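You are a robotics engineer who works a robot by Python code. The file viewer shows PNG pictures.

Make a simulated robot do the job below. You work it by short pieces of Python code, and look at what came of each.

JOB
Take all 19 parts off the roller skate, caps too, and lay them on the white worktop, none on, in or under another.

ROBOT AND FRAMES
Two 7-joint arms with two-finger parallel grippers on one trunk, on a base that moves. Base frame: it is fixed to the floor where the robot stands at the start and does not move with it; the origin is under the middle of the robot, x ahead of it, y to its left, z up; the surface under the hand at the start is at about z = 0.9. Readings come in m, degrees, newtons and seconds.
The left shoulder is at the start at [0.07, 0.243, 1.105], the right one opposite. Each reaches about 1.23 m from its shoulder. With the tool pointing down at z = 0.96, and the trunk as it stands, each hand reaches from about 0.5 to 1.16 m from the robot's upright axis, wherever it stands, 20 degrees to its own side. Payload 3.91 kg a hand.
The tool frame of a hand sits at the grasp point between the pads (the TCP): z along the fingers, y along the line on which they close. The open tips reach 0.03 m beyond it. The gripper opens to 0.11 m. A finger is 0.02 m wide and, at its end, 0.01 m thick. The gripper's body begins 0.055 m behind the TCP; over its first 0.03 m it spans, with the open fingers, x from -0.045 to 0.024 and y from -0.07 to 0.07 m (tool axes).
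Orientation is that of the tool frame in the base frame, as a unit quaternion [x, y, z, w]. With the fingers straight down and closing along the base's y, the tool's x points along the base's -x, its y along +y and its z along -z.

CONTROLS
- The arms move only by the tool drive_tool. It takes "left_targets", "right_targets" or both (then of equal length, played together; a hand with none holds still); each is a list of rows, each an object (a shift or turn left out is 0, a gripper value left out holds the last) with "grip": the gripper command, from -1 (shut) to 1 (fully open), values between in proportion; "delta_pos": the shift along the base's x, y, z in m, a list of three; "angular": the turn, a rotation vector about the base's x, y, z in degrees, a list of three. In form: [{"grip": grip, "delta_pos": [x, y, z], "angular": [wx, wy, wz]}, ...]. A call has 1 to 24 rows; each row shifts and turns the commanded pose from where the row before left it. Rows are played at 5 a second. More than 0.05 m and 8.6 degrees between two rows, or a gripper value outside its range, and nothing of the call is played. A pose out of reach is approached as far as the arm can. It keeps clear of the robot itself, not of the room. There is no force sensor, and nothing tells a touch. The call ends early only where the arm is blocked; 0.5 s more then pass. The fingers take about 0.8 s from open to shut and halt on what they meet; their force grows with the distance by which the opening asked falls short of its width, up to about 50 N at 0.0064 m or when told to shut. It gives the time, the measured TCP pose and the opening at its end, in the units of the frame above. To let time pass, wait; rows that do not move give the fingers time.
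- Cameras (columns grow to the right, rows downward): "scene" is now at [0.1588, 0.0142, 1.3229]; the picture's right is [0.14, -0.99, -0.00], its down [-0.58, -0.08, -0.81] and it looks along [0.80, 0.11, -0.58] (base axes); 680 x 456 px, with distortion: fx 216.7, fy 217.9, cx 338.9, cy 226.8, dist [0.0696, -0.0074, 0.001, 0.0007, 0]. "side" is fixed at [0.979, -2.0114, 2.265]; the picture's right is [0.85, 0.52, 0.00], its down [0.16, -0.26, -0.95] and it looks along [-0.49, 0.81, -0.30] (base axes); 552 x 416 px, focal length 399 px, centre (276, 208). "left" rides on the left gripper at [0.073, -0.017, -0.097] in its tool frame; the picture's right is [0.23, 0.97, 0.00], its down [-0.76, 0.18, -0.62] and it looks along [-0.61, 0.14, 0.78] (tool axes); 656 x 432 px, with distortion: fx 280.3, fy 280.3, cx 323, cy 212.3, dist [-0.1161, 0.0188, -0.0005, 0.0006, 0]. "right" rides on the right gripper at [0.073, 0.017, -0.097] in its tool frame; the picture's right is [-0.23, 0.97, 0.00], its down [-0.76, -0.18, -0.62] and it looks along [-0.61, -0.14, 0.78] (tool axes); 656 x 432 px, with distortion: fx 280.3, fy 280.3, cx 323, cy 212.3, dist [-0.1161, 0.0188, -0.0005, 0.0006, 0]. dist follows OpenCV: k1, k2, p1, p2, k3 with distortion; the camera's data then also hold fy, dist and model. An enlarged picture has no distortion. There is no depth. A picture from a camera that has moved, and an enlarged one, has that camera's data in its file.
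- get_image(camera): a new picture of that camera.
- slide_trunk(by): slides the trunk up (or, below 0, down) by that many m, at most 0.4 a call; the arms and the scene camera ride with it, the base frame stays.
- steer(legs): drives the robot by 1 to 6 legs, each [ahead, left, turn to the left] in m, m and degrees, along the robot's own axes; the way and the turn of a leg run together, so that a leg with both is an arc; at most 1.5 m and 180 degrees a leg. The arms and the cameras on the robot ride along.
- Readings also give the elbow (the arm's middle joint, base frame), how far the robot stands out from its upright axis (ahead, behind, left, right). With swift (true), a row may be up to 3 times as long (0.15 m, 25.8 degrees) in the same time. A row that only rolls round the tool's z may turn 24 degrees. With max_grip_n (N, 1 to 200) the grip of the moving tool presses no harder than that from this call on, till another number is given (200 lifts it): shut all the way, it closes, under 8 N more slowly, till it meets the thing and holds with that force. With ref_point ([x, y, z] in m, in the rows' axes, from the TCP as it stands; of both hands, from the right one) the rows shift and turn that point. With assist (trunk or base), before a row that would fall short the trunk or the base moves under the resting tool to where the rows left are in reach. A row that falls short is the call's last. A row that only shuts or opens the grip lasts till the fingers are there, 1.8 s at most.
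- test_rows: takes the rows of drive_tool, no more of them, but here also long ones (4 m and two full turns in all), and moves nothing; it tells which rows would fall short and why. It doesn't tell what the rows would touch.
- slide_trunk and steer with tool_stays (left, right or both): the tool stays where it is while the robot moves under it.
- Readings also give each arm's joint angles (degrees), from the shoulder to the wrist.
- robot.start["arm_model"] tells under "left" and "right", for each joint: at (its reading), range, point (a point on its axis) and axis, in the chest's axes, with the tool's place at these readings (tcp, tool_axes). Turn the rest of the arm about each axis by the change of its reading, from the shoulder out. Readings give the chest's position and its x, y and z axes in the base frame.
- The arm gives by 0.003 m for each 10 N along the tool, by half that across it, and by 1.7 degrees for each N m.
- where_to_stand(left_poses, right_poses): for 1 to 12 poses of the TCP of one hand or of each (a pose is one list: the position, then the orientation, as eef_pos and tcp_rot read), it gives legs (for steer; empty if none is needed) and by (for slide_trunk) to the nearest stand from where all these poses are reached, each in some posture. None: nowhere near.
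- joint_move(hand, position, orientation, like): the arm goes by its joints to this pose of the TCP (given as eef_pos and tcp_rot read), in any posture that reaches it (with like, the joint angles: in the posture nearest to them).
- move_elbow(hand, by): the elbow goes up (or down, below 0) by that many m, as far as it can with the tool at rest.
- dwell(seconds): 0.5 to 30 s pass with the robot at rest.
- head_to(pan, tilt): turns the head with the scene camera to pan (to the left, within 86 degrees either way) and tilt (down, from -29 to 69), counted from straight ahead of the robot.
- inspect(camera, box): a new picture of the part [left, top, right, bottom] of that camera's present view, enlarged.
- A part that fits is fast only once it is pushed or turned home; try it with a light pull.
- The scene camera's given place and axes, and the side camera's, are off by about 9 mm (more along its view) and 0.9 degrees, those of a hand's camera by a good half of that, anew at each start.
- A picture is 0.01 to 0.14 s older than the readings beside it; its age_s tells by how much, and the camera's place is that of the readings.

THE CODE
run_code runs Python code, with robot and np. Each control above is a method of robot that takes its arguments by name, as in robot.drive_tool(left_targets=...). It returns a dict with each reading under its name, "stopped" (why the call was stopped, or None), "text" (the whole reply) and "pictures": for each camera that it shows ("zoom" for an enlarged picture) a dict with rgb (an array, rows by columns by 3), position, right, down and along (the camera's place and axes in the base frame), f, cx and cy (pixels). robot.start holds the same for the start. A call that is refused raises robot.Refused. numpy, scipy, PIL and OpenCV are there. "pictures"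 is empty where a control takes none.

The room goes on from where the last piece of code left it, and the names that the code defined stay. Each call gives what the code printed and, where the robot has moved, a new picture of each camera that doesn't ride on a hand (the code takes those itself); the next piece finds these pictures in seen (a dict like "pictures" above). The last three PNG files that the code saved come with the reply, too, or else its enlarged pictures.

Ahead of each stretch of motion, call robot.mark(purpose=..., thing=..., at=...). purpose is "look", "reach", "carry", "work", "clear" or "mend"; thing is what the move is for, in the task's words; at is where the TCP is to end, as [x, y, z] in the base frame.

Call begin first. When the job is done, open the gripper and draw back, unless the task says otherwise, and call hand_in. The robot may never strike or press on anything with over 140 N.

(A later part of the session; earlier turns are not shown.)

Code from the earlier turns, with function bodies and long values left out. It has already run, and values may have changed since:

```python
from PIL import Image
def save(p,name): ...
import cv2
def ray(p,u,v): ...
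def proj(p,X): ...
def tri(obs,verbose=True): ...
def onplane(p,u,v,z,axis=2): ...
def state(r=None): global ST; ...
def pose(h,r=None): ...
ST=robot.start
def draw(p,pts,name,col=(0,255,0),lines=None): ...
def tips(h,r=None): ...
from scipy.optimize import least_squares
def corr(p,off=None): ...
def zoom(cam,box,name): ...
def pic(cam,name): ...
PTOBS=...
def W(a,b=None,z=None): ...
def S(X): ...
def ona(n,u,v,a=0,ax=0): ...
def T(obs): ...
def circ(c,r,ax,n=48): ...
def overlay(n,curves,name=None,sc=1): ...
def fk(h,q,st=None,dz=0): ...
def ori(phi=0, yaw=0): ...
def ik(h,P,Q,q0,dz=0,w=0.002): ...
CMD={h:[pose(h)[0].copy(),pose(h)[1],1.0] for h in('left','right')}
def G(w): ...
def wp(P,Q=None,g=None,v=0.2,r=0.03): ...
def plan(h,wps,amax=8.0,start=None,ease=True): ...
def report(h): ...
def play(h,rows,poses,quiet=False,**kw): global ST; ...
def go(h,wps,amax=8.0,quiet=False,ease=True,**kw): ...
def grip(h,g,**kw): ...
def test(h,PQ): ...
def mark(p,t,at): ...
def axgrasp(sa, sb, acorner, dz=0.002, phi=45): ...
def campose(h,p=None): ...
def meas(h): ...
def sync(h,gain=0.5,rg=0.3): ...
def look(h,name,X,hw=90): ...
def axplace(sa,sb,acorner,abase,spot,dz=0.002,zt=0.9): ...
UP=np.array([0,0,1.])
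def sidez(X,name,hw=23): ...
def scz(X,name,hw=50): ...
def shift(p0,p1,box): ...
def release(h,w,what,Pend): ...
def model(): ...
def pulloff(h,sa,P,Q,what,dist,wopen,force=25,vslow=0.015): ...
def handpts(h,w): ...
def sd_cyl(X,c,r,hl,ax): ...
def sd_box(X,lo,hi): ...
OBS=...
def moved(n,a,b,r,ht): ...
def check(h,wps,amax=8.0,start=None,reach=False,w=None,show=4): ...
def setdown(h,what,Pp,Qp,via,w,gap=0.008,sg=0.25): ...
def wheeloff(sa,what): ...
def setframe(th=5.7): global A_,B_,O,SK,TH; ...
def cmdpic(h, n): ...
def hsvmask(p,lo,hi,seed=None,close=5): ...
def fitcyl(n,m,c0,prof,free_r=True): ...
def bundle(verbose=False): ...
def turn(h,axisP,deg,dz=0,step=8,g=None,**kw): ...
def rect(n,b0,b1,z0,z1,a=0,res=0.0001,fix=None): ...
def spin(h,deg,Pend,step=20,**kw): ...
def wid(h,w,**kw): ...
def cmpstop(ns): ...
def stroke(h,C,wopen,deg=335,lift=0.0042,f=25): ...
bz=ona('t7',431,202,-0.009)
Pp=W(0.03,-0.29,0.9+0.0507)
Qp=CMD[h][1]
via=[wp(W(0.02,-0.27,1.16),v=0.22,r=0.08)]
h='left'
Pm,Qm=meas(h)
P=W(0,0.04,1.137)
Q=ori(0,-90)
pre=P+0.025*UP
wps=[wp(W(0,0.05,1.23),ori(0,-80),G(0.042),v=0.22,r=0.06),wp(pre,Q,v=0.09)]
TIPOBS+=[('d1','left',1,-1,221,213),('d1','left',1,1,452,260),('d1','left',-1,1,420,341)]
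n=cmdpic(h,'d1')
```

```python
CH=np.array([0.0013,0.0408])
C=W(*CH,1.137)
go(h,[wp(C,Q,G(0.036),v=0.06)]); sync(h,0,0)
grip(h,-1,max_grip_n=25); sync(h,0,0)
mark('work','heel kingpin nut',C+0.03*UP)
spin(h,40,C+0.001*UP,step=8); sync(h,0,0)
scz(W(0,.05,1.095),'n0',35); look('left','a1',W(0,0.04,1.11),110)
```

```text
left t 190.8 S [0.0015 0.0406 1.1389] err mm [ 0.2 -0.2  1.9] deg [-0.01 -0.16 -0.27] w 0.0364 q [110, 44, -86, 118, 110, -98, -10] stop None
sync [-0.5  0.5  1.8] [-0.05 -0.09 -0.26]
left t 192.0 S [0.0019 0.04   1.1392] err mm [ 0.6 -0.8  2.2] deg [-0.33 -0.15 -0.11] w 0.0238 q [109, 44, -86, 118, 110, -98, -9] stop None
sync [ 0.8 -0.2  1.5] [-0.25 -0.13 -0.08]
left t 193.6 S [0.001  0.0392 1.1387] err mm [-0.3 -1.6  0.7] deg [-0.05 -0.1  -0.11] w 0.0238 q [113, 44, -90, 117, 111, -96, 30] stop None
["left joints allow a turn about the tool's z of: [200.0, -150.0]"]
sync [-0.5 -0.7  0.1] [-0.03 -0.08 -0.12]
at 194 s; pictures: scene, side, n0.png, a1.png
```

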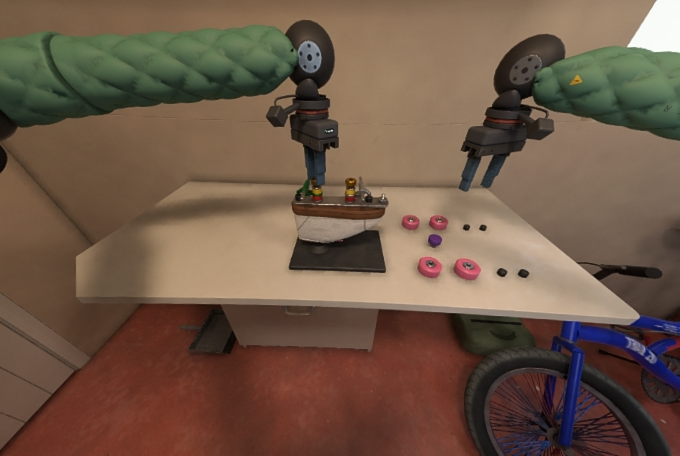

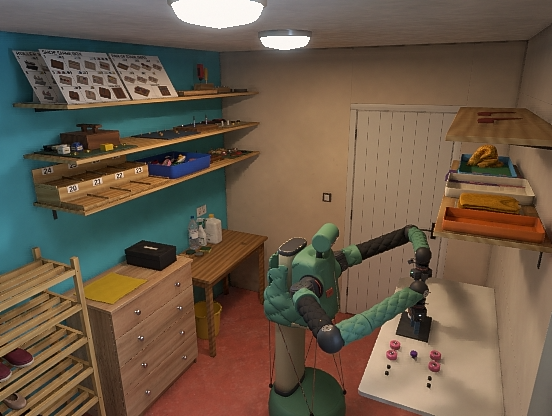

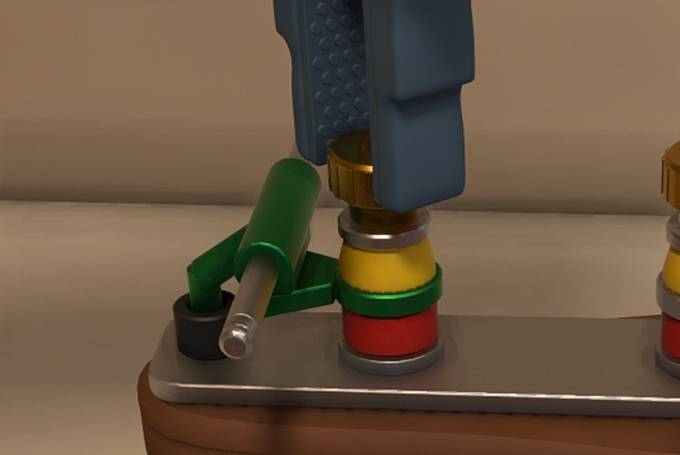

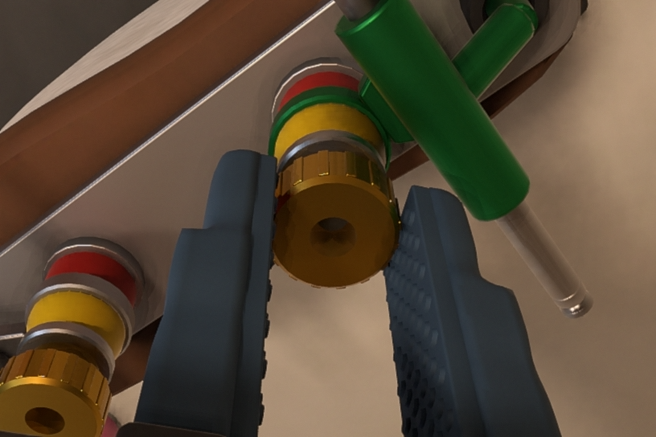

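```python
spin(h,140,C+0.0035*UP,step=20); sync(h,0,0)
scz(W(0,.04,1.1),'n1',35)
def rise(n0,n1,b):
    ims=[cv2.cvtColor(rect(n,b-.03,b+.03,1.045,1.15),cv2.COLOR_RGB2GRAY) for n in(n0,n1)]
    def sh(y0,y1,x0,x1):
        m=cv2.matchTemplate(ims[1][max(0,y0-70):y1+40,x0-30:x1+30],ims[0][y0:y1,x0:x1],cv2.TM_CCOEFF_NORMED);_,mx,_,(u,v)=cv2.minMaxLoc(m); return np.array([u-30,v+max(0,y0-70)-y0]),round(mx,2)
    base,m0=sh(690,950,120,480); f,m1=sh(100,430,150,450)
    print('finger shift mm (right,up)',(f-base)*[.1,-.1],m0,m1)
    o=np.concatenate([rect(n,b-.03,b+.03,1.045,1.15,res=.00016) for n in(n0,n1)],1); o=np.clip(o*1.7,0,255).astype(np.uint8); Image.fromarray(o).save('cmp.png')
    return -(f-base)[1]*.1
r=stroke(h,W(*CH,1.1373),0.034)
scz(W(0,.04,1.1),'n2',35); rise('n1','n2',.04)
```

```text
left t 195.7 S [0.001  0.0398 1.1385] err mm [-0.3 -1.  -2. ] deg [ 0.07 -0.25 -0.11] w 0.0238 q [127, 43, -107, 117, 117, -86, 165] stop None
["left joints allow a turn about the tool's z of: [340.0, -10.0]"]
sync [-1.1 -1.1 -1.3] [ 0.04 -0.24 -0.06]
["left joints allow a turn about the tool's z of: [10.0, -360.0]"]
left t 205.8 S [0.0004 0.039  1.1396] err mm [-0.9 -1.8 -1.9] deg [ 0.15 -0.17  0.05] w 0.0223 q [132, 42, -113, 117, 119, -83, 164] stop None
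["left joints allow a turn about the tool's z of: [340.0, -30.0]"]
rise 0.7842955323507095 elbow [0.3988, 0.5756, 1.3819]
finger shift mm (right,up) [-1.3  0.4] 0.92 0.89
at 206 s; pictures: scene, side, n1.png, n2.png, cmp.png
```

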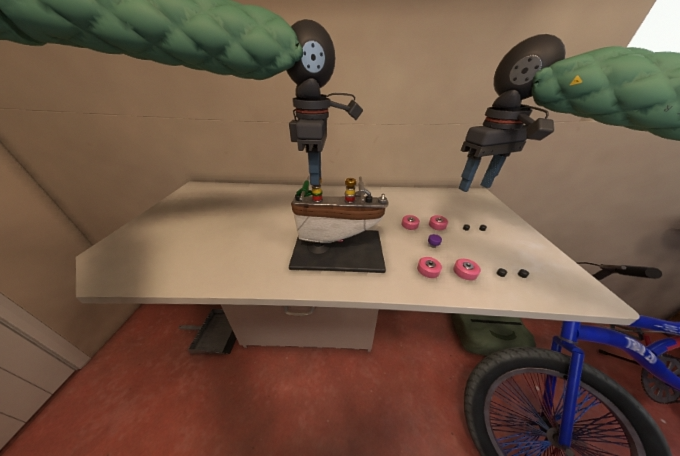

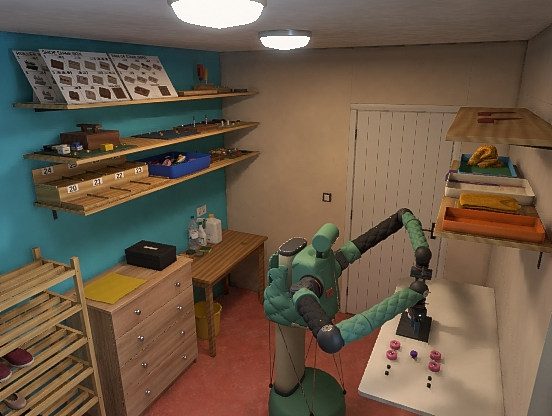

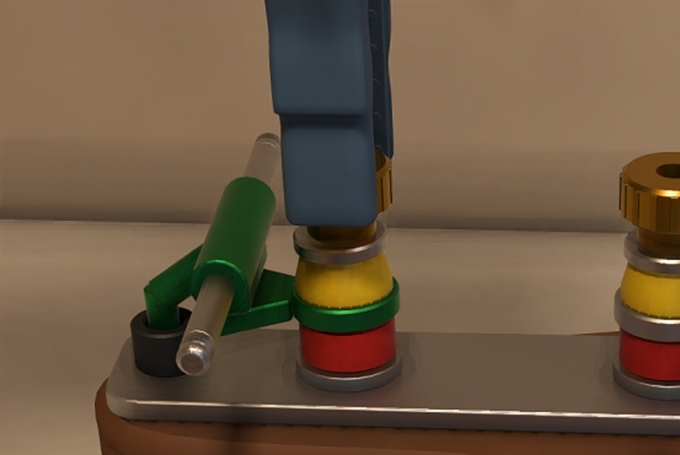

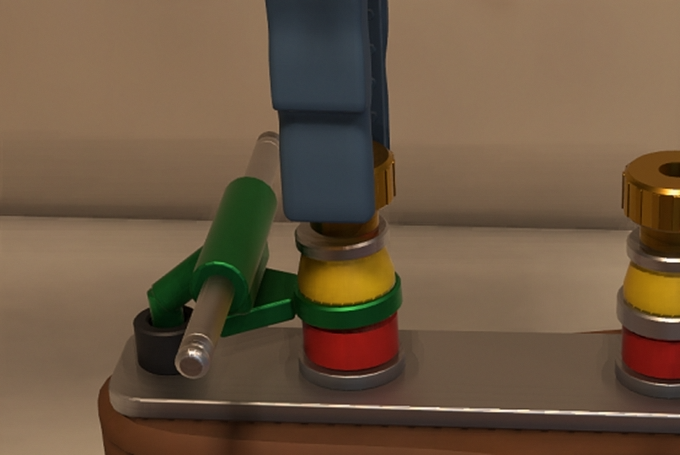

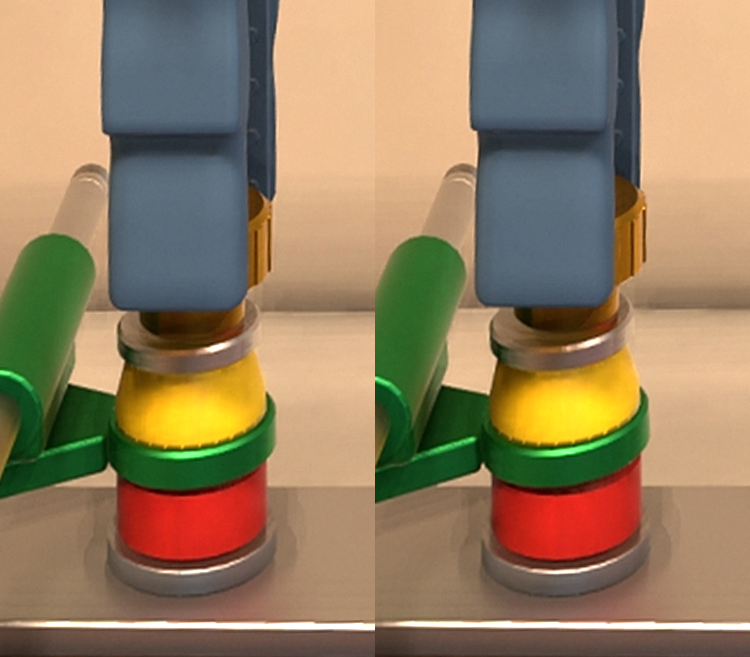

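```python
CH=np.array([0.0013,0.0404])
prev='n2'
for i in range(2):
    r=stroke(h,W(*CH,1.1383+0.0012*i),0.034)
    nm='n%d'%(3+i); scz(W(0,.04,1.1),nm,35); rr=rise(prev,nm,.04); prev=nm
    if rr>2.0: break
```

```text
["left joints allow a turn about the tool's z of: [10.0, -360.0]"]
left t 215.4 S [-0.0001  0.0393  1.141 ] err mm [-1.4 -1.1 -1.5] deg [ 0.32 -0.18 -0.27] w 0.0222 q [132, 42, -113, 117, 119, -83, 163] stop None
["left joints allow a turn about the tool's z of: [340.0, -30.0]"]
rise 1.5704339027342584 elbow [0.3984, 0.5753, 1.3799]
finger shift mm (right,up) [-0.3  0.4] 0.99 0.92
["left joints allow a turn about the tool's z of: [10.0, -360.0]"]
left t 225.1 S [0.0011 0.0373 1.1403] err mm [-0.2 -3.1 -3.4] deg [-0.08  0.08  0.05] w 0.0222 q [132, 42, -113, 117, 120, -83, 164] stop None
["left joints allow a turn about the tool's z of: [340.0, -30.0]"]
rise 1.0541858776365043 elbow [0.4011, 0.5751, 1.3823]
finger shift mm (right,up) [2.8 1. ] 0.99 0.89
at 225 s; pictures: scene, side, n3.png, n4.png, cmp.png
```

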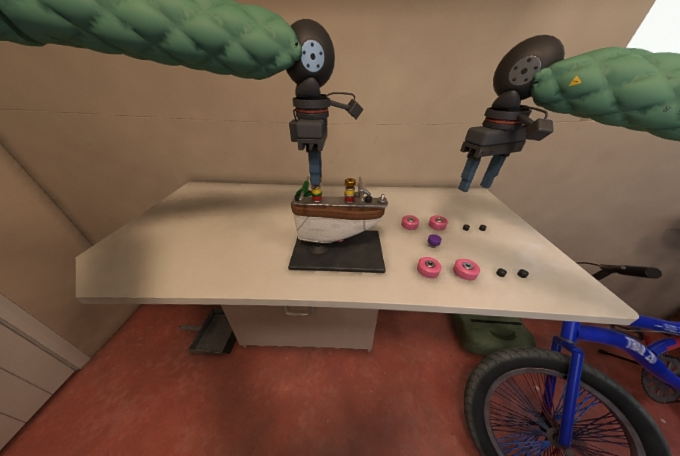

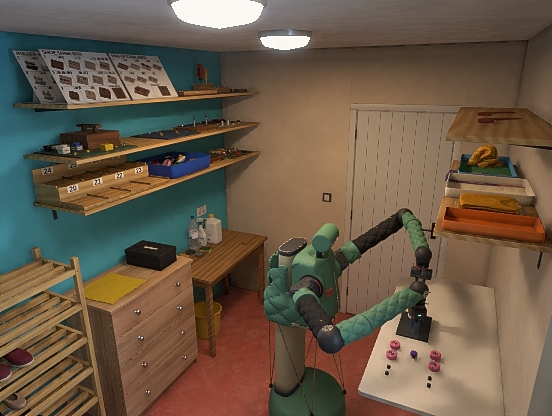

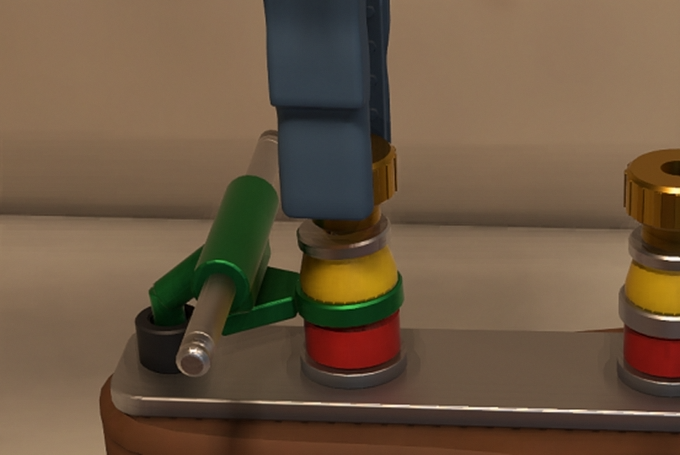

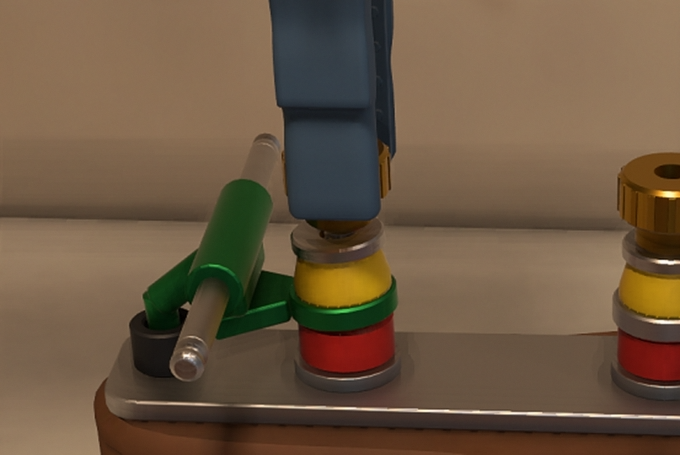

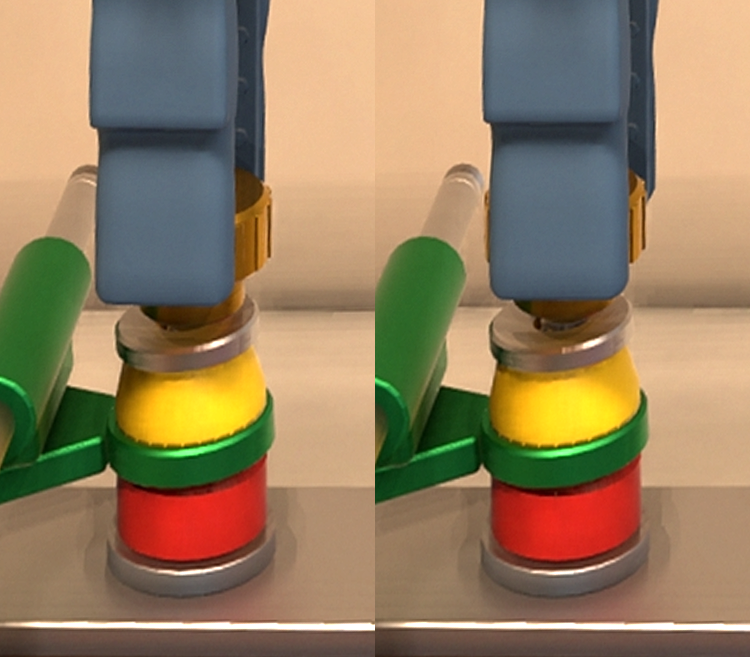

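```python
for i in range(2):
    r=stroke(h,W(*CH,1.1405+0.0012*i),0.034)
    nm='n%d'%(5+i); scz(W(0,.04,1.1),nm,35); rr=rise(prev,nm,.04); prev=nm
    if rr>1.9: break
```

```text
["left joints allow a turn about the tool's z of: [10.0, -360.0]"]
left t 235.1 S [0.001  0.0394 1.143 ] err mm [-0.3 -1.  -1.7] deg [-0.09 -0.24  0.3 ] w 0.0241 q [132, 42, -113, 117, 120, -83, 164] stop None
["left joints allow a turn about the tool's z of: [340.0, -30.0]"]
rise 3.319500970617284 elbow [0.3982, 0.5756, 1.3785]
finger shift mm (right,up) [-1.3  1. ] 1.0 0.92
["left joints allow a turn about the tool's z of: [10.0, -360.0]"]
left t 245.2 S [0.0003 0.0399 1.1425] err mm [-1.  -0.5 -3.4] deg [ 0.32 -0.02  0.14] w 0.0226 q [132, 42, -112, 117, 120, -83, 164] stop None
["left joints allow a turn about the tool's z of: [340.0, -30.0]"]
rise 3.6275748721861234 elbow [0.4008, 0.5737, 1.3759]
finger shift mm (right,up) [-1.3  1.1] 0.99 0.86
at 245 s; pictures: scene, side, n5.png, n6.png, cmp.png
```

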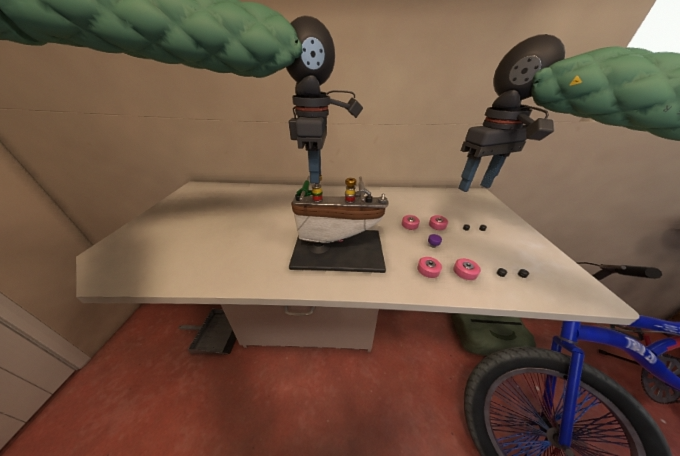

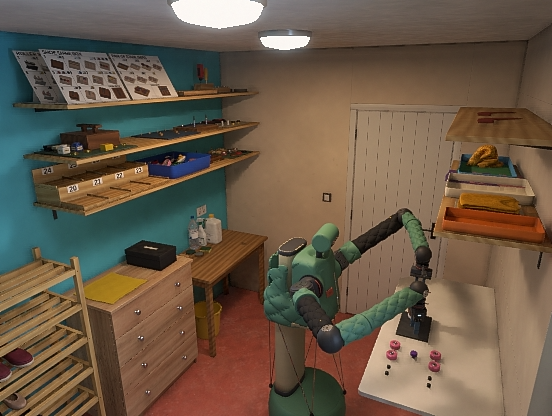

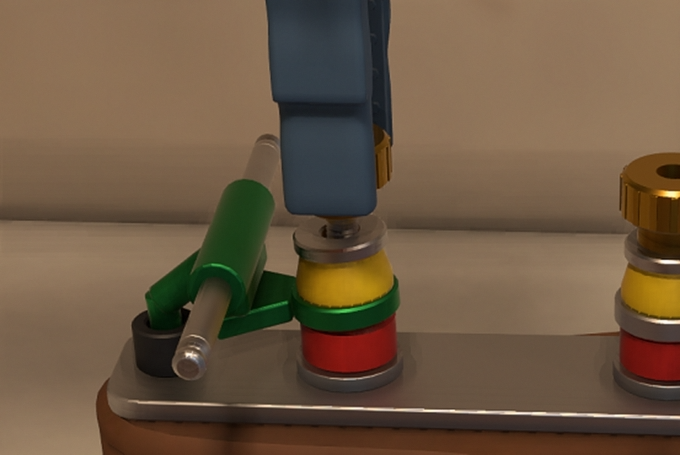

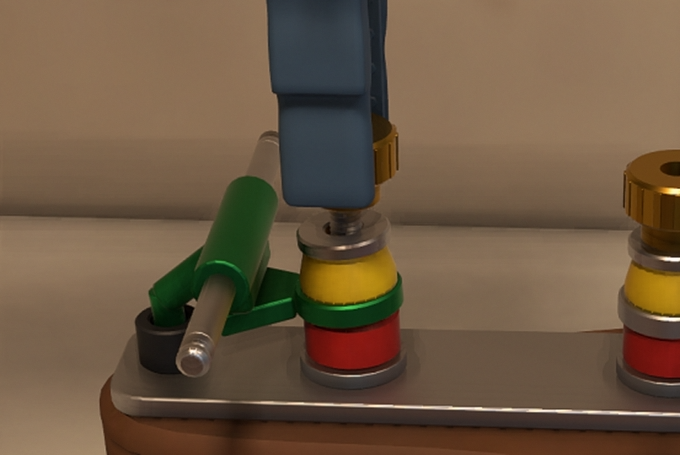

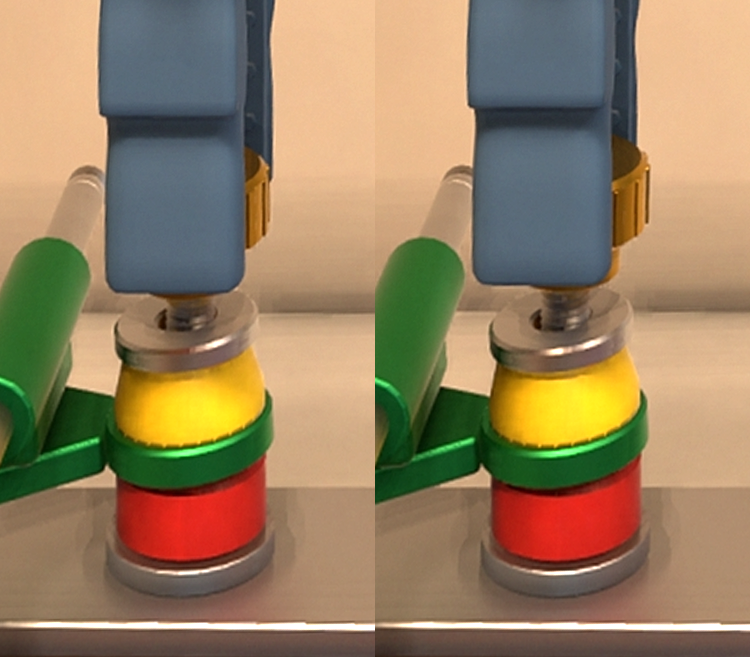

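```python
P=CMD[h][0].copy()
go(h,[wp(P+0.004*UP,v=0.015)],ease=False); sync(h,0,0)
scz(W(0,.04,1.1),'n7',35); rise('n6','n7',.04)
```

```text
left t 246.1 S [-0.0002  0.0399  1.1466] err mm [-1.5 -0.5 -3.3] deg [ 0.32 -0.02  0.14] w 0.0226 q [132, 41, -113, 117, 120, -83, 163] stop None
sync [-2.6  0.2 -3.3] [ 0.35 -0.    0.14]
finger shift mm (right,up) [0.7 3.2] 0.99 0.99
at 246 s; pictures: scene, side, n7.png, cmp.png
```

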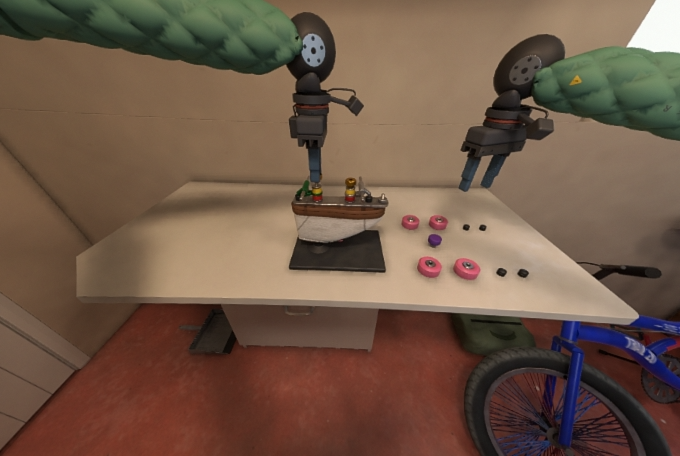

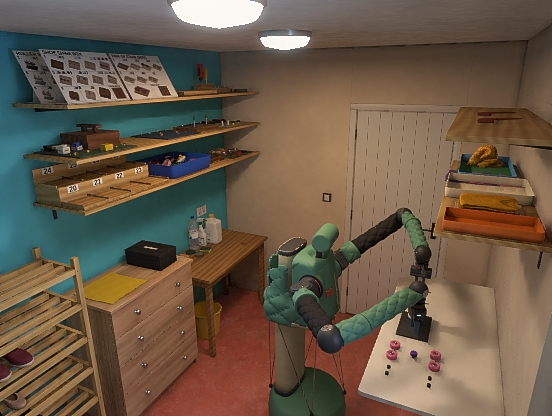

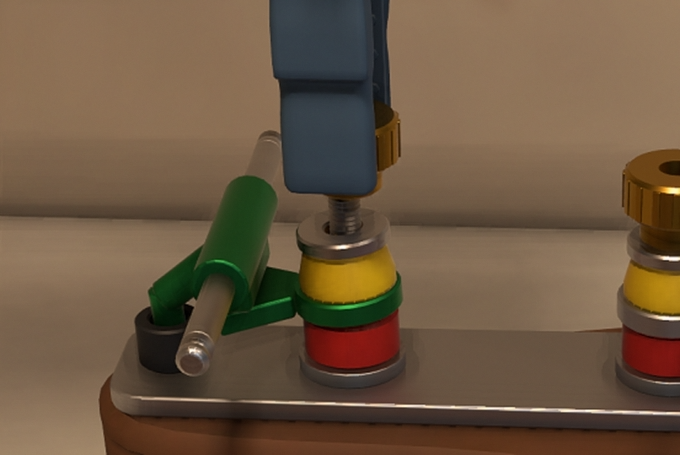

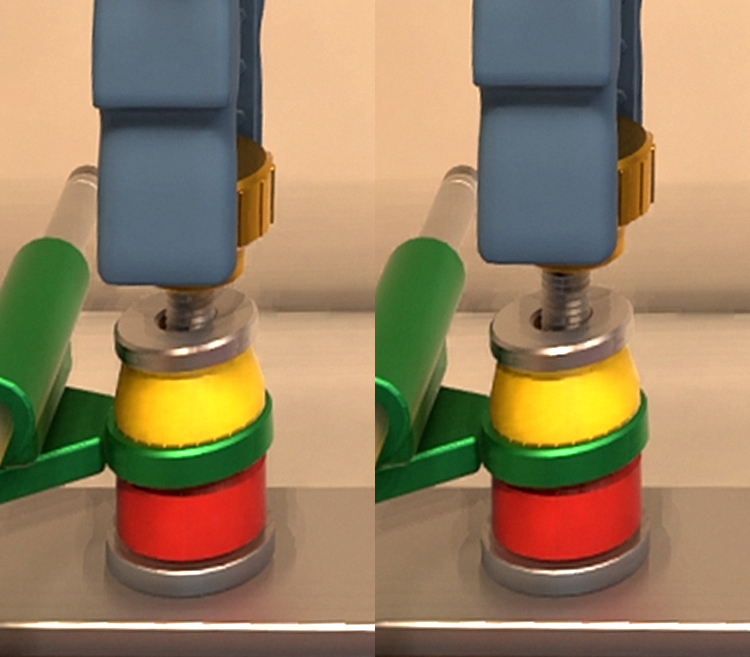

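```python
go(h,[wp(P+0.028*UP,v=0.05)]); sync(h,0.7)
scz(W(0,.04,1.11),'n8',35); look('left','a1',W(0,0.04,1.13),110)
print(ST[h+'_joint angles'])
Q90=CMD[h][1]
test(h,[(W(0,.15,1.17),Q90),(W(0.05,.3,1.1),Q90),(W(0.1,.45,0.94),Q90),(W(0.1,.26,0.94),Q90),(W(-0.08,.26,0.94),Q90),(W(-0.08,.45,0.94),Q90)])
```

```text
left t 247.2 S [-0.0006  0.04    1.1727] err mm [-1.9 -0.4 -1.2] deg [ 0.32 -0.02  0.05] w 0.0226 q [133, 41, -112, 116, 122, -85, 162] stop None
sync [-2.1  0.6 -1. ] [ 0.37 -0.01  0.08]
[133.3, 41.2, -111.5, 115.5, 121.7, -85.3, 162.5]
every row is in reach
at 247 s; pictures: scene, side, n8.png, a1.png
```

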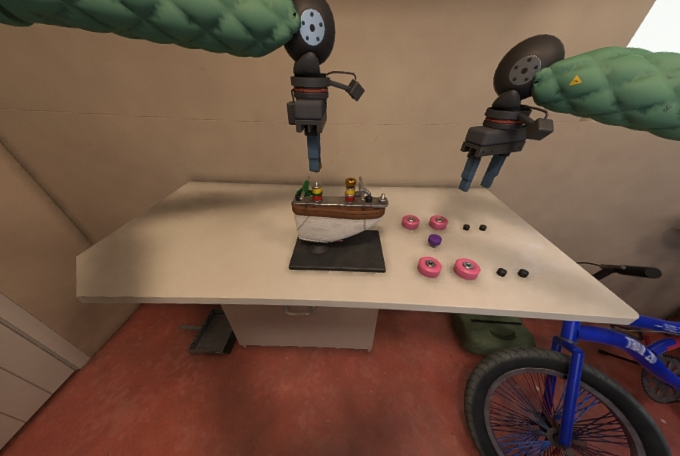

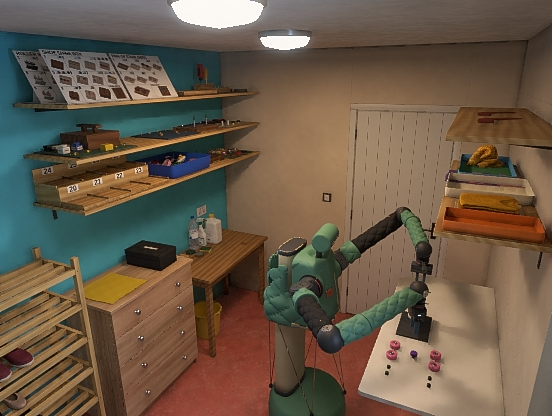

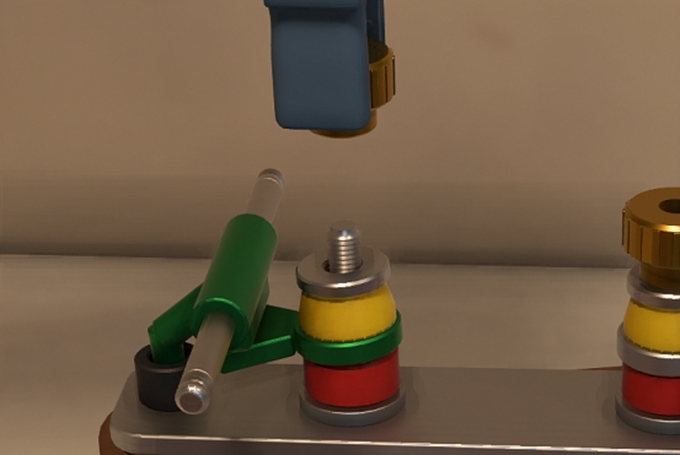

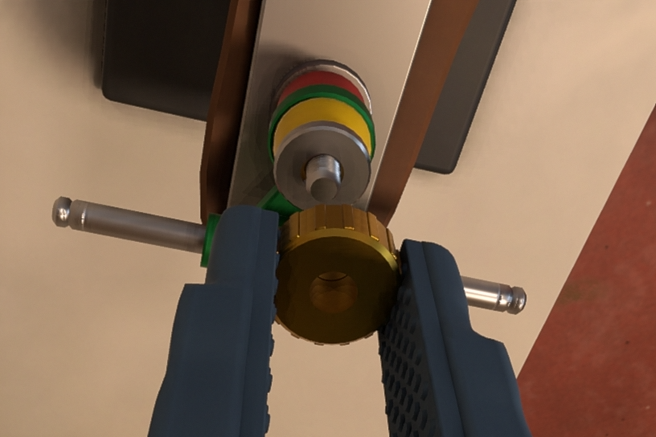

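```python
nb=ona('n8',343,138,-0.0085); ft=ona('n8',320,130,-0.0213); print(nb,ft,'kingpin top',ona('n8',344,228),'washer',ona('n8',342,298,-0.011),ona('n8',342,286,-0.011),S(CMD[h][0]))
OBS['stackheel']=('c',[0,.04,1.085],.0135,.025,2)
Pp=W(0.13,0.40,0.9+0.03+(ft[2]-nb[2])); print(S(Pp))
via=[wp(W(0.03,0.23,1.17),v=0.22,r=0.1)]
b=check(h,via+[wp(Pp+0.05*UP,Q90,v=0.22,r=0.04),wp(Pp,v=0.08)],w=0.036,show=6)
```

```text
[-0.0085  0.0373  1.1347] [-0.0213  0.0407  1.1416] kingpin top [0.     0.0394 1.1088] washer [-0.011   0.0393  1.0957] [-0.011   0.0391  1.0988] [-0.0002  0.0409  1.1732]
[0.13   0.4    0.9368]
15 rows [('table', (0.0068, 14)), ('stackheel', (0.0331, 0)), ('axleheel', (0.0404, 1)), ('armheel', (0.0509, 1)), ('pivotheel', (0.0594, 1)), ('stacktoe', (0.0703, 0))]
at 247 s; pictures: none, as the robot has not moved
```

```python
setdown(h,'heel kingpin nut',Pp,Q90,via,0.036,sg=0.5)
scz(W(.13,.40,.91),'a2',35); look('left','a1',W(.13,.40,.91),110)
```

```text
sync [ 0.3 -0.5 -1.4] [ 0.19 -0.03  0.02]
left t 251.9 S [0.1315 0.3987 0.9371] err mm [ 1.5 -1.3  0.8] deg [-0.01 -0.16 -0.14] w 0.0226 q [117, 69, -121, 105, 97, -82, 129] stop None
sync [ 0.6 -0.6  0.9] [ 0.07 -0.2  -0.01]
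at 252 s; pictures: scene, side, a2.png, a1.png
```

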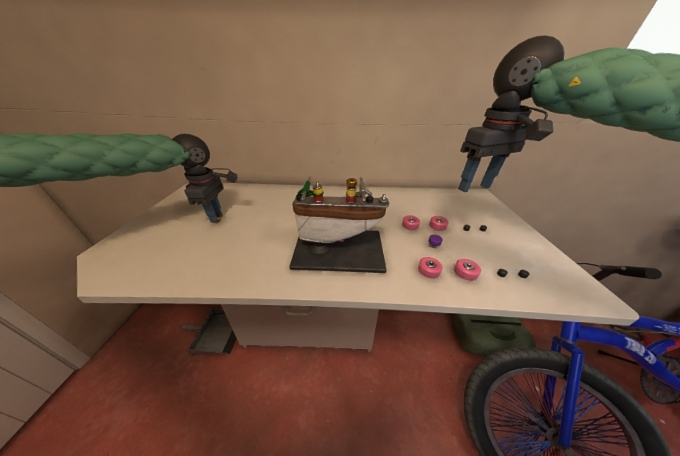

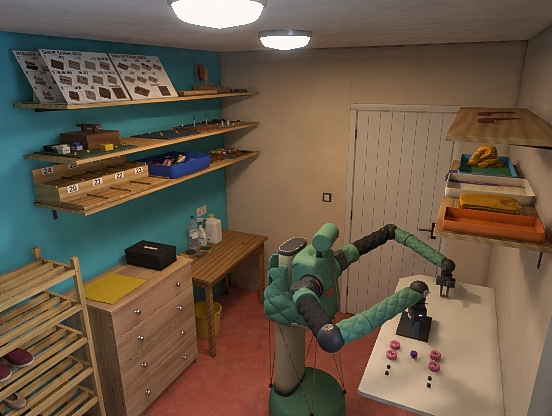

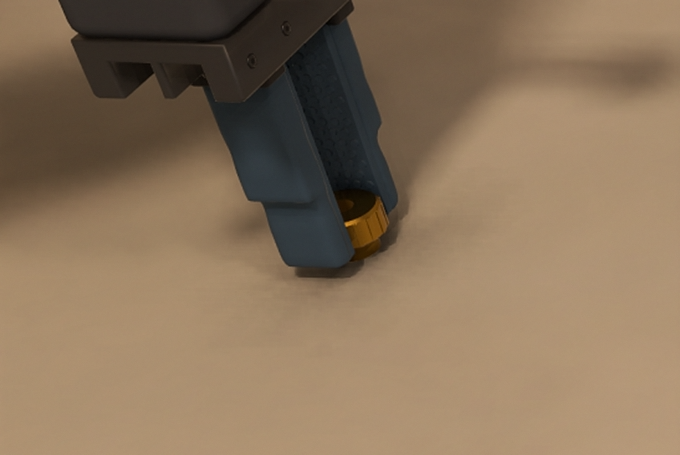

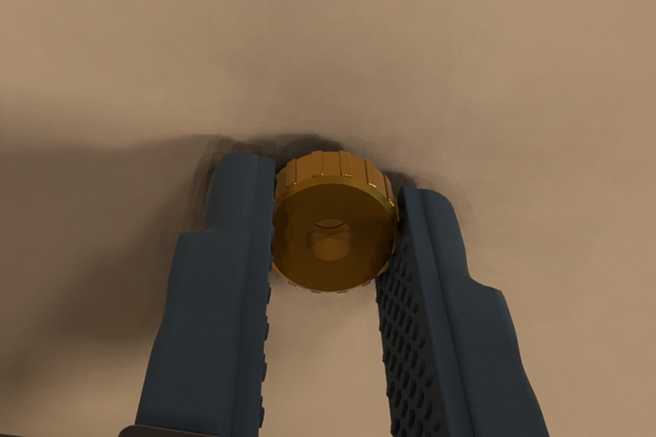

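```python
moved('nutheel',.13,.40,.013,.019)
release(h,0.036,'heel kingpin nut',Pp+0.04*UP)
Q90=ori(0,90)
def back(h,Pp,pre,Q,what,Pt,w=0.035):
    wps=[wp(Pp+0.05*UP,v=0.12,r=0.03),wp(W(0.02,0.21,1.19),Q,G(w),v=0.22,r=0.08),wp(np.array([pre[0],pre[1],1.175]),v=0.2,r=0.025),wp(pre,v=0.07)]
    b=check(h,wps,show=5)
    assert min(v[0] for k,v in b.items() if k not in('table',))>0.002
    mark('reach',what,Pt); go(h,wps)
pre=W(0.0005,0.0405,1.132)
back(h,Pp,pre,Q90,'heel washer',W(0,.04,1.123)); sync(h,0.4)
scz(W(0,.04,1.095),'w0',35); look('left','w1',W(0,0.04,1.095),90)
```

```text
17 rows [('stackheel', (0.0035, 15)), ('nutheel', (0.005, 0)), ('table', (0.0094, 0)), ('axleheel', (0.0098, 16)), ('armheel', (0.0255, 16))]
left t 257.2 S [0.0025 0.041  1.1296] err mm [ 2.   0.5 -2.4] deg [0.08 0.08 0.05] w 0.0355 q [128, 42, -110, 117, 118, -84, 165] stop None
sync [ 1.9  0.6 -2. ] [0.08 0.11 0.14]
at 257 s; pictures: scene, side, w0.png, w1.png
```

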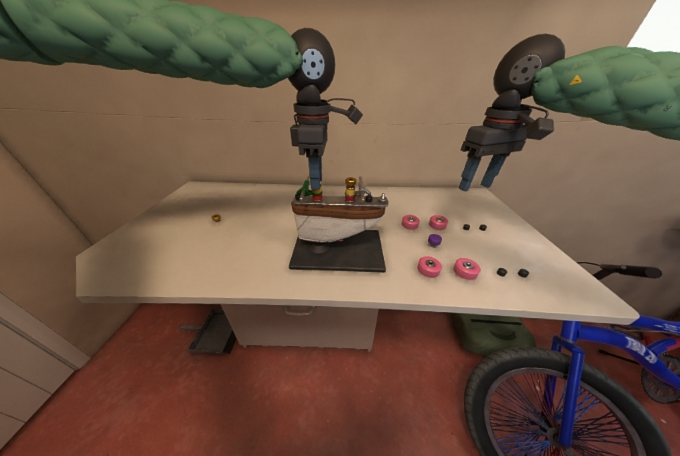

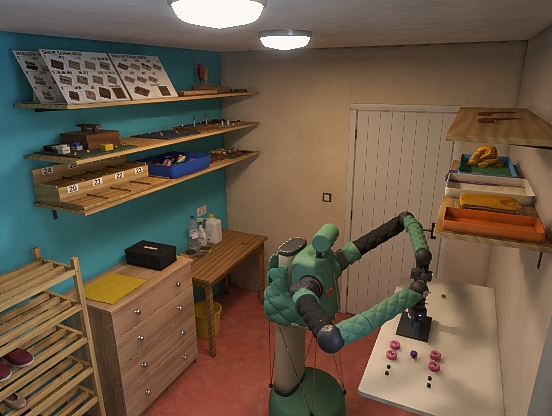

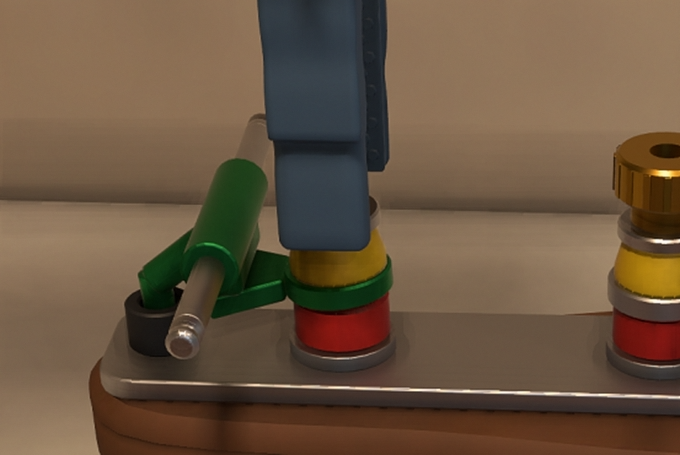

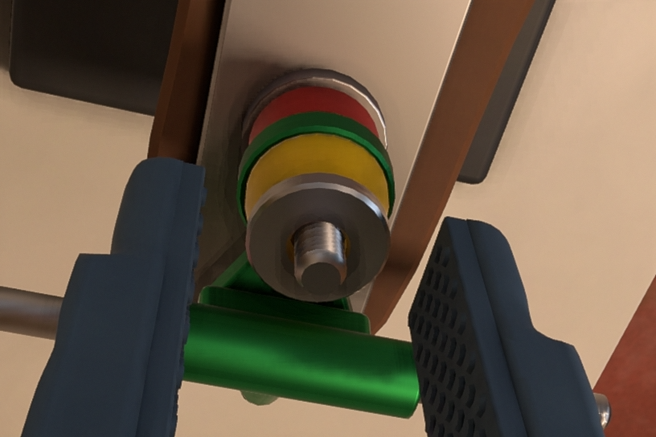

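```python
ref=ona('w0',665,151); print('toe nut hole',ref)
Pm,Qm=meas(h); a0=S(Pm)[0]
print('near tip outer',ona('w0',322,250,a0-0.0178-0.0095),'far tip inner',ona('w0',378,170,a0+0.0178+0.0007))
print('n8 ref',ona('n8',675,206))
n=cmdpic(h,'w1')
def fitcirc(n,pts,r,z0,freez=True):
    p=corr(n)
    def res(x):
        out=[]
        for u,v in pts:
            X=S(onplane(p,u,v,x[2] if freez else z0)); out.append((np.hypot(X[0]-x[0],X[1]-x[1])-(r if freez else x[2]))*1000)
        return out
    X=S(onplane(p,*np.mean(pts,0),z0)); s=least_squares(res,[X[0],X[1],z0 if freez else r],x_scale=.001); print(n,s.x,np.round(s.fun,2)); return s.x
wp_=[(247,240),(256,272),(280,293),(318,302),(355,294),(380,272),(390,243),(380,210),(352,190),(318,183),(280,191),(256,212)]
fitcirc(n,wp_,0.011,1.097); fitcirc(n,wp_,0.011,1.097,False)
print('kingpin top',S(onplane(corr(n),321,277,1.1088)),S(CMD[h][0]))
```

```text
toe nut hole [-0.     -0.0396  1.1161]
near tip outer [-0.0249  0.0399  1.1006] far tip inner [0.0209 0.0313 1.1005]
n8 ref [ 0.     -0.0398  1.1161]
w1c [0.0002 0.0405 1.101 ] [ 0.13  0.01 -0.16 -0.22  0.06  0.11  0.17  0.13 -0.28 -0.29  0.09  0.22]
w1c [-0.0004  0.0428  0.0113] [ 0.14  0.02 -0.16 -0.23  0.06  0.11  0.18  0.14 -0.28 -0.29  0.1   0.23]
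kingpin top [-0.0002  0.0413  1.1088] [0.0012 0.0407 1.1312]
at 257 s; pictures: none, as the robot has not moved
```

```python
P=W(0.0,0.0415,1.1245)
go(h,[wp(P,Q90,G(0.033),v=0.03)]); sync(h,0,0)
grip(h,-1,max_grip_n=15)
look('left','a1',W(0,0.04,1.095),90)
assert 0.018<ST[h+'_gripper_width']<0.024
mark('work','heel washer',P+0.03*UP)
go(h,[wp(P+0.028*UP,v=0.04)]); sync(h,0,0)
scz(W(0,.04,1.1),'w2',35); look('left','w3',W(0,0.04,1.115),90)
```

```text
left t 258.2 S [0.0018 0.0402 1.1235] err mm [ 1.8 -1.3 -1. ] deg [0.17 0.15 0.05] w 0.0337 q [128, 42, -110, 118, 117, -84, 165] stop None
sync [ 0.4 -0.9 -1. ] [0.2  0.16 0.14]
left t 259.8 S [0.0009 0.0392 1.1244] err mm [ 0.9 -2.3 -0.1] deg [0.17 0.15 0.05] w 0.0223 q [128, 42, -110, 118, 117, -84, 165] stop None
left t 261.3 S [0.0003 0.0399 1.1516] err mm [ 0.3 -1.6 -0.9] deg [0.17 0.15 0.05] w 0.0223 q [129, 42, -109, 117, 119, -86, 164] stop None
sync [-0.2 -0.5 -0.8] [0.19 0.15 0.15]
at 261 s; pictures: scene, side, a1.png, w2.png, w3.png
```

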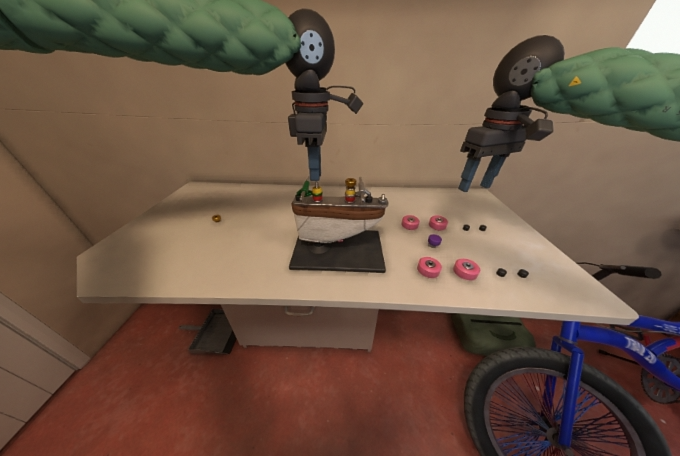

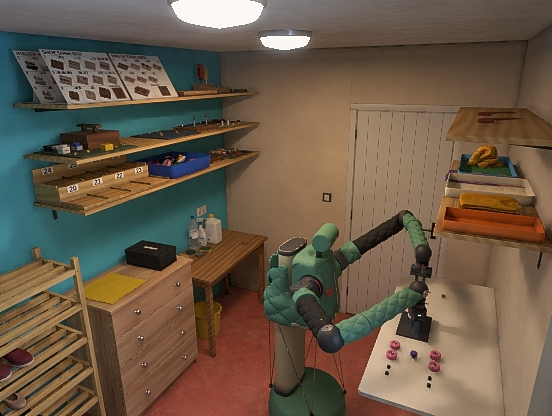

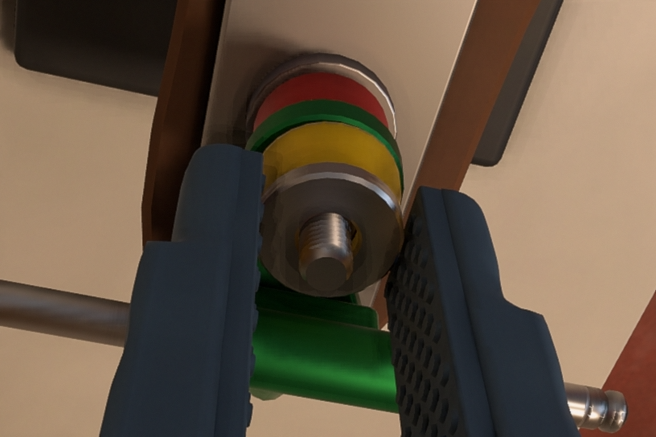

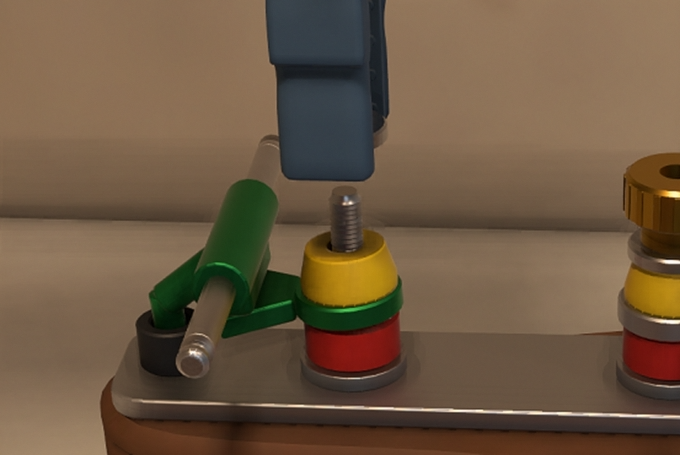

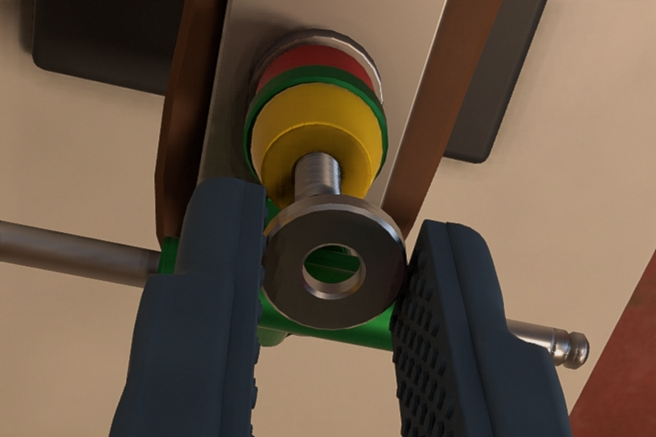

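```python
Pp=W(0.13,0.34,0.9310)
setdown(h,'heel washer',Pp,Q90,via,0.036,sg=0.3)
look('left','a1',W(.13,.34,.902),90)
moved('washerheel',.13,.34,.012,.004)
release(h,0.036,'heel washer',Pp+0.04*UP)
OBS['stackheel']=('c',[0,.04,1.077],.0135,.017,2);OBS['pinheel']=('c',[0,.04,1.085],.004,.025,2)
pre=W(0.0,0.041,1.121)
back(h,Pp,pre,Q90,'heel yellow cushion',W(0,.04,1.115),w=0.037); sync(h,0.3)
scz(W(0,.04,1.095),'w0',35); look('left','w1',W(0,0.04,1.09),90)
Pm,Qm=meas(h); a0=S(Pm)[0]
```

```text
sync [ 0.3 -0.8 -0.3] [0.04 0.12 0.05]
left t 266.0 S [0.1295 0.3392 0.93  ] err mm [-0.5 -0.8 -0.5] deg [0.07 0.04 0.04] w 0.0225 q [116, 64, -121, 107, 98, -80, 135] stop None
sync [-1.  -0.5 -0.8] [0.   0.07 0.06]
17 rows [('table', (0.0036, 0)), ('stackheel', (0.005, 16)), ('washerheel', (0.006, 0)), ('axleheel', (0.008, 15)), ('pinheel', (0.0145, 14))]
left t 271.2 S [-0.0016  0.0416  1.1219] err mm [-1.6  0.6  0.9] deg [0.09 0.24 0.05] w 0.0362 q [128, 43, -110, 118, 117, -84, 165] stop None
sync [-1.5  0.9  0.7] [0.1  0.23 0.06]
at 271 s; pictures: scene, side, a1.png, w0.png, w1.png
```

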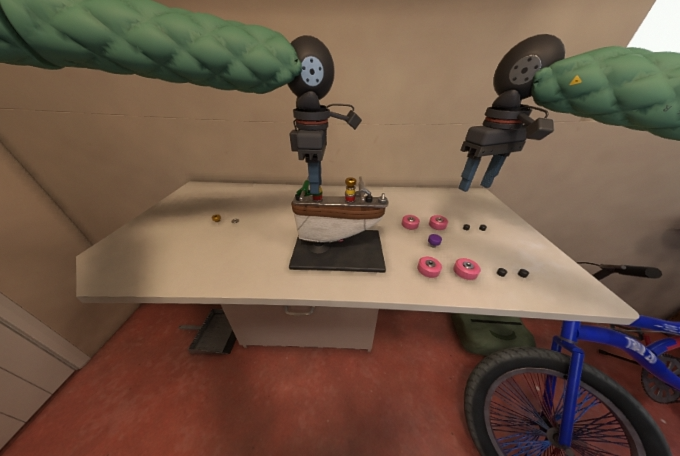

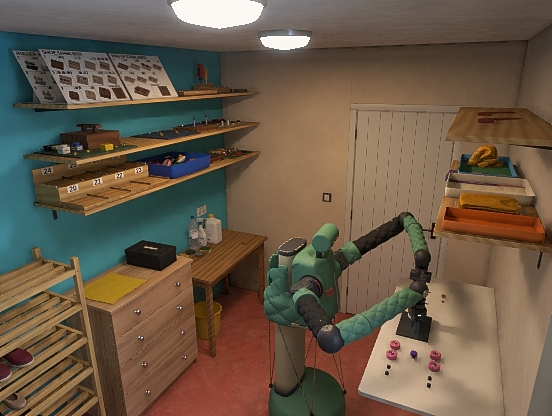

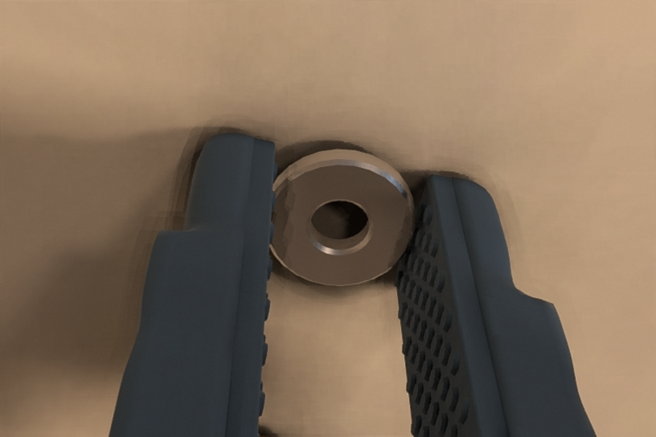

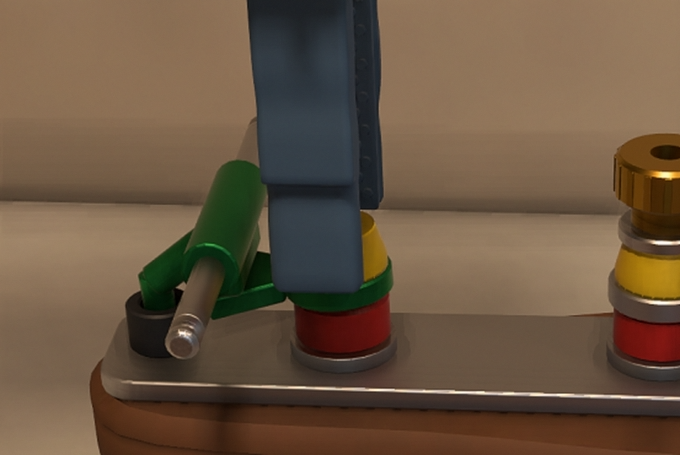

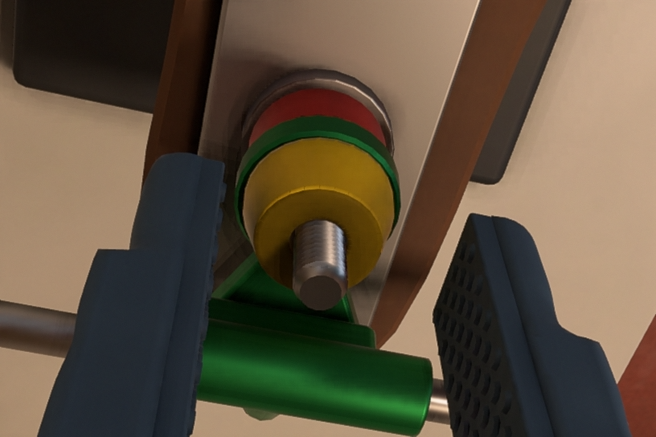

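```python
print('ref',ona('w0',665,152),'near tip outer',ona('w0',317,292,a0-0.0181-0.0095),'far tip inner',ona('w0',371,208,a0+0.0181+0.0007))
print('w2 ref',ona('w2',676,172),'ring top front',ona('w2',350,313,-0.0133),'ring bottom front',ona('w2',352,331,-0.0133),'yellow top',ona('w2',346,240),'red bottom',ona('w2',352,371,-0.012),'seat bottom',ona('w2',353,390,-0.0135))
n=cmdpic(h,'w1'); print('kingpin top',S(onplane(corr(n),321,292,1.1088)),S(CMD[h][0]))
fitcirc(n,[(254,245),(262,210),(288,192),(320,187),(355,194),(380,218),(384,248),(372,275),(270,280)],0.0095,1.0945,False)
```

```text
ref [ 0.     -0.0395  1.1161] near tip outer [-0.0291  0.0411  1.0921] far tip inner [0.0173 0.0331 1.0922]
w2 ref [ 0.     -0.0399  1.1159] ring top front [-0.0133  0.0378  1.0836] ring bottom front [-0.0133  0.0376  1.0787] yellow top [0.     0.0397 1.0965] red bottom [-0.012   0.0383  1.067 ] seat bottom [-0.0135  0.0381  1.0625]
kingpin top [0.0022 0.0393 1.1088] [-0.0005  0.0413  1.1212]
w1c [0.0022 0.0403 0.01  ] [-0.14  0.32 -0.01 -0.3   0.04  0.16 -0.05 -0.01 -0.01]
at 271 s; pictures: none, as the robot has not moved
```

```python
P=W(0.0015,0.0403,1.1145)
go(h,[wp(P,Q90,G(0.034),v=0.03)]); sync(h,0,0)
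grip(h,-1,max_grip_n=15)
look('left','a1',W(0,0.04,1.09),90)
assert 0.018<ST[h+'_gripper_width']<0.0245
mark('work','heel yellow cushion',P+0.04*UP)
go(h,[wp(P+0.04*UP,v=0.04)]); sync(h,0,0)
scz(W(0,.05,1.1),'w2',35); look('left','w3',W(0,0.05,1.1),130)
```

```text
left t 272.3 S [-0.0005  0.0395  1.1139] err mm [-2.  -0.8 -0.6] deg [ 0.15 -0.17  0.05] w 0.0362 q [128, 42, -110, 119, 116, -83, 166] stop None
sync [-2.4  0.2 -0. ] [ 0.2  -0.21  0.11]
left t 273.7 S [0.0005 0.0411 1.1151] err mm [-1.   0.8  0.6] deg [ 0.08 -0.08 -0.02] w 0.0222 q [128, 42, -110, 118, 116, -83, 165] stop None
left t 275.5 S [0.0018 0.0388 1.1536] err mm [ 0.3 -1.5 -0.9] deg [ 0.08 -0.08 -0.02] w 0.0222 q [130, 42, -109, 116, 119, -86, 164] stop None
sync [-0.2 -1.  -0.6] [ 0.1  -0.09  0.06]
at 276 s; pictures: scene, side, a1.png, w2.png, w3.png
```

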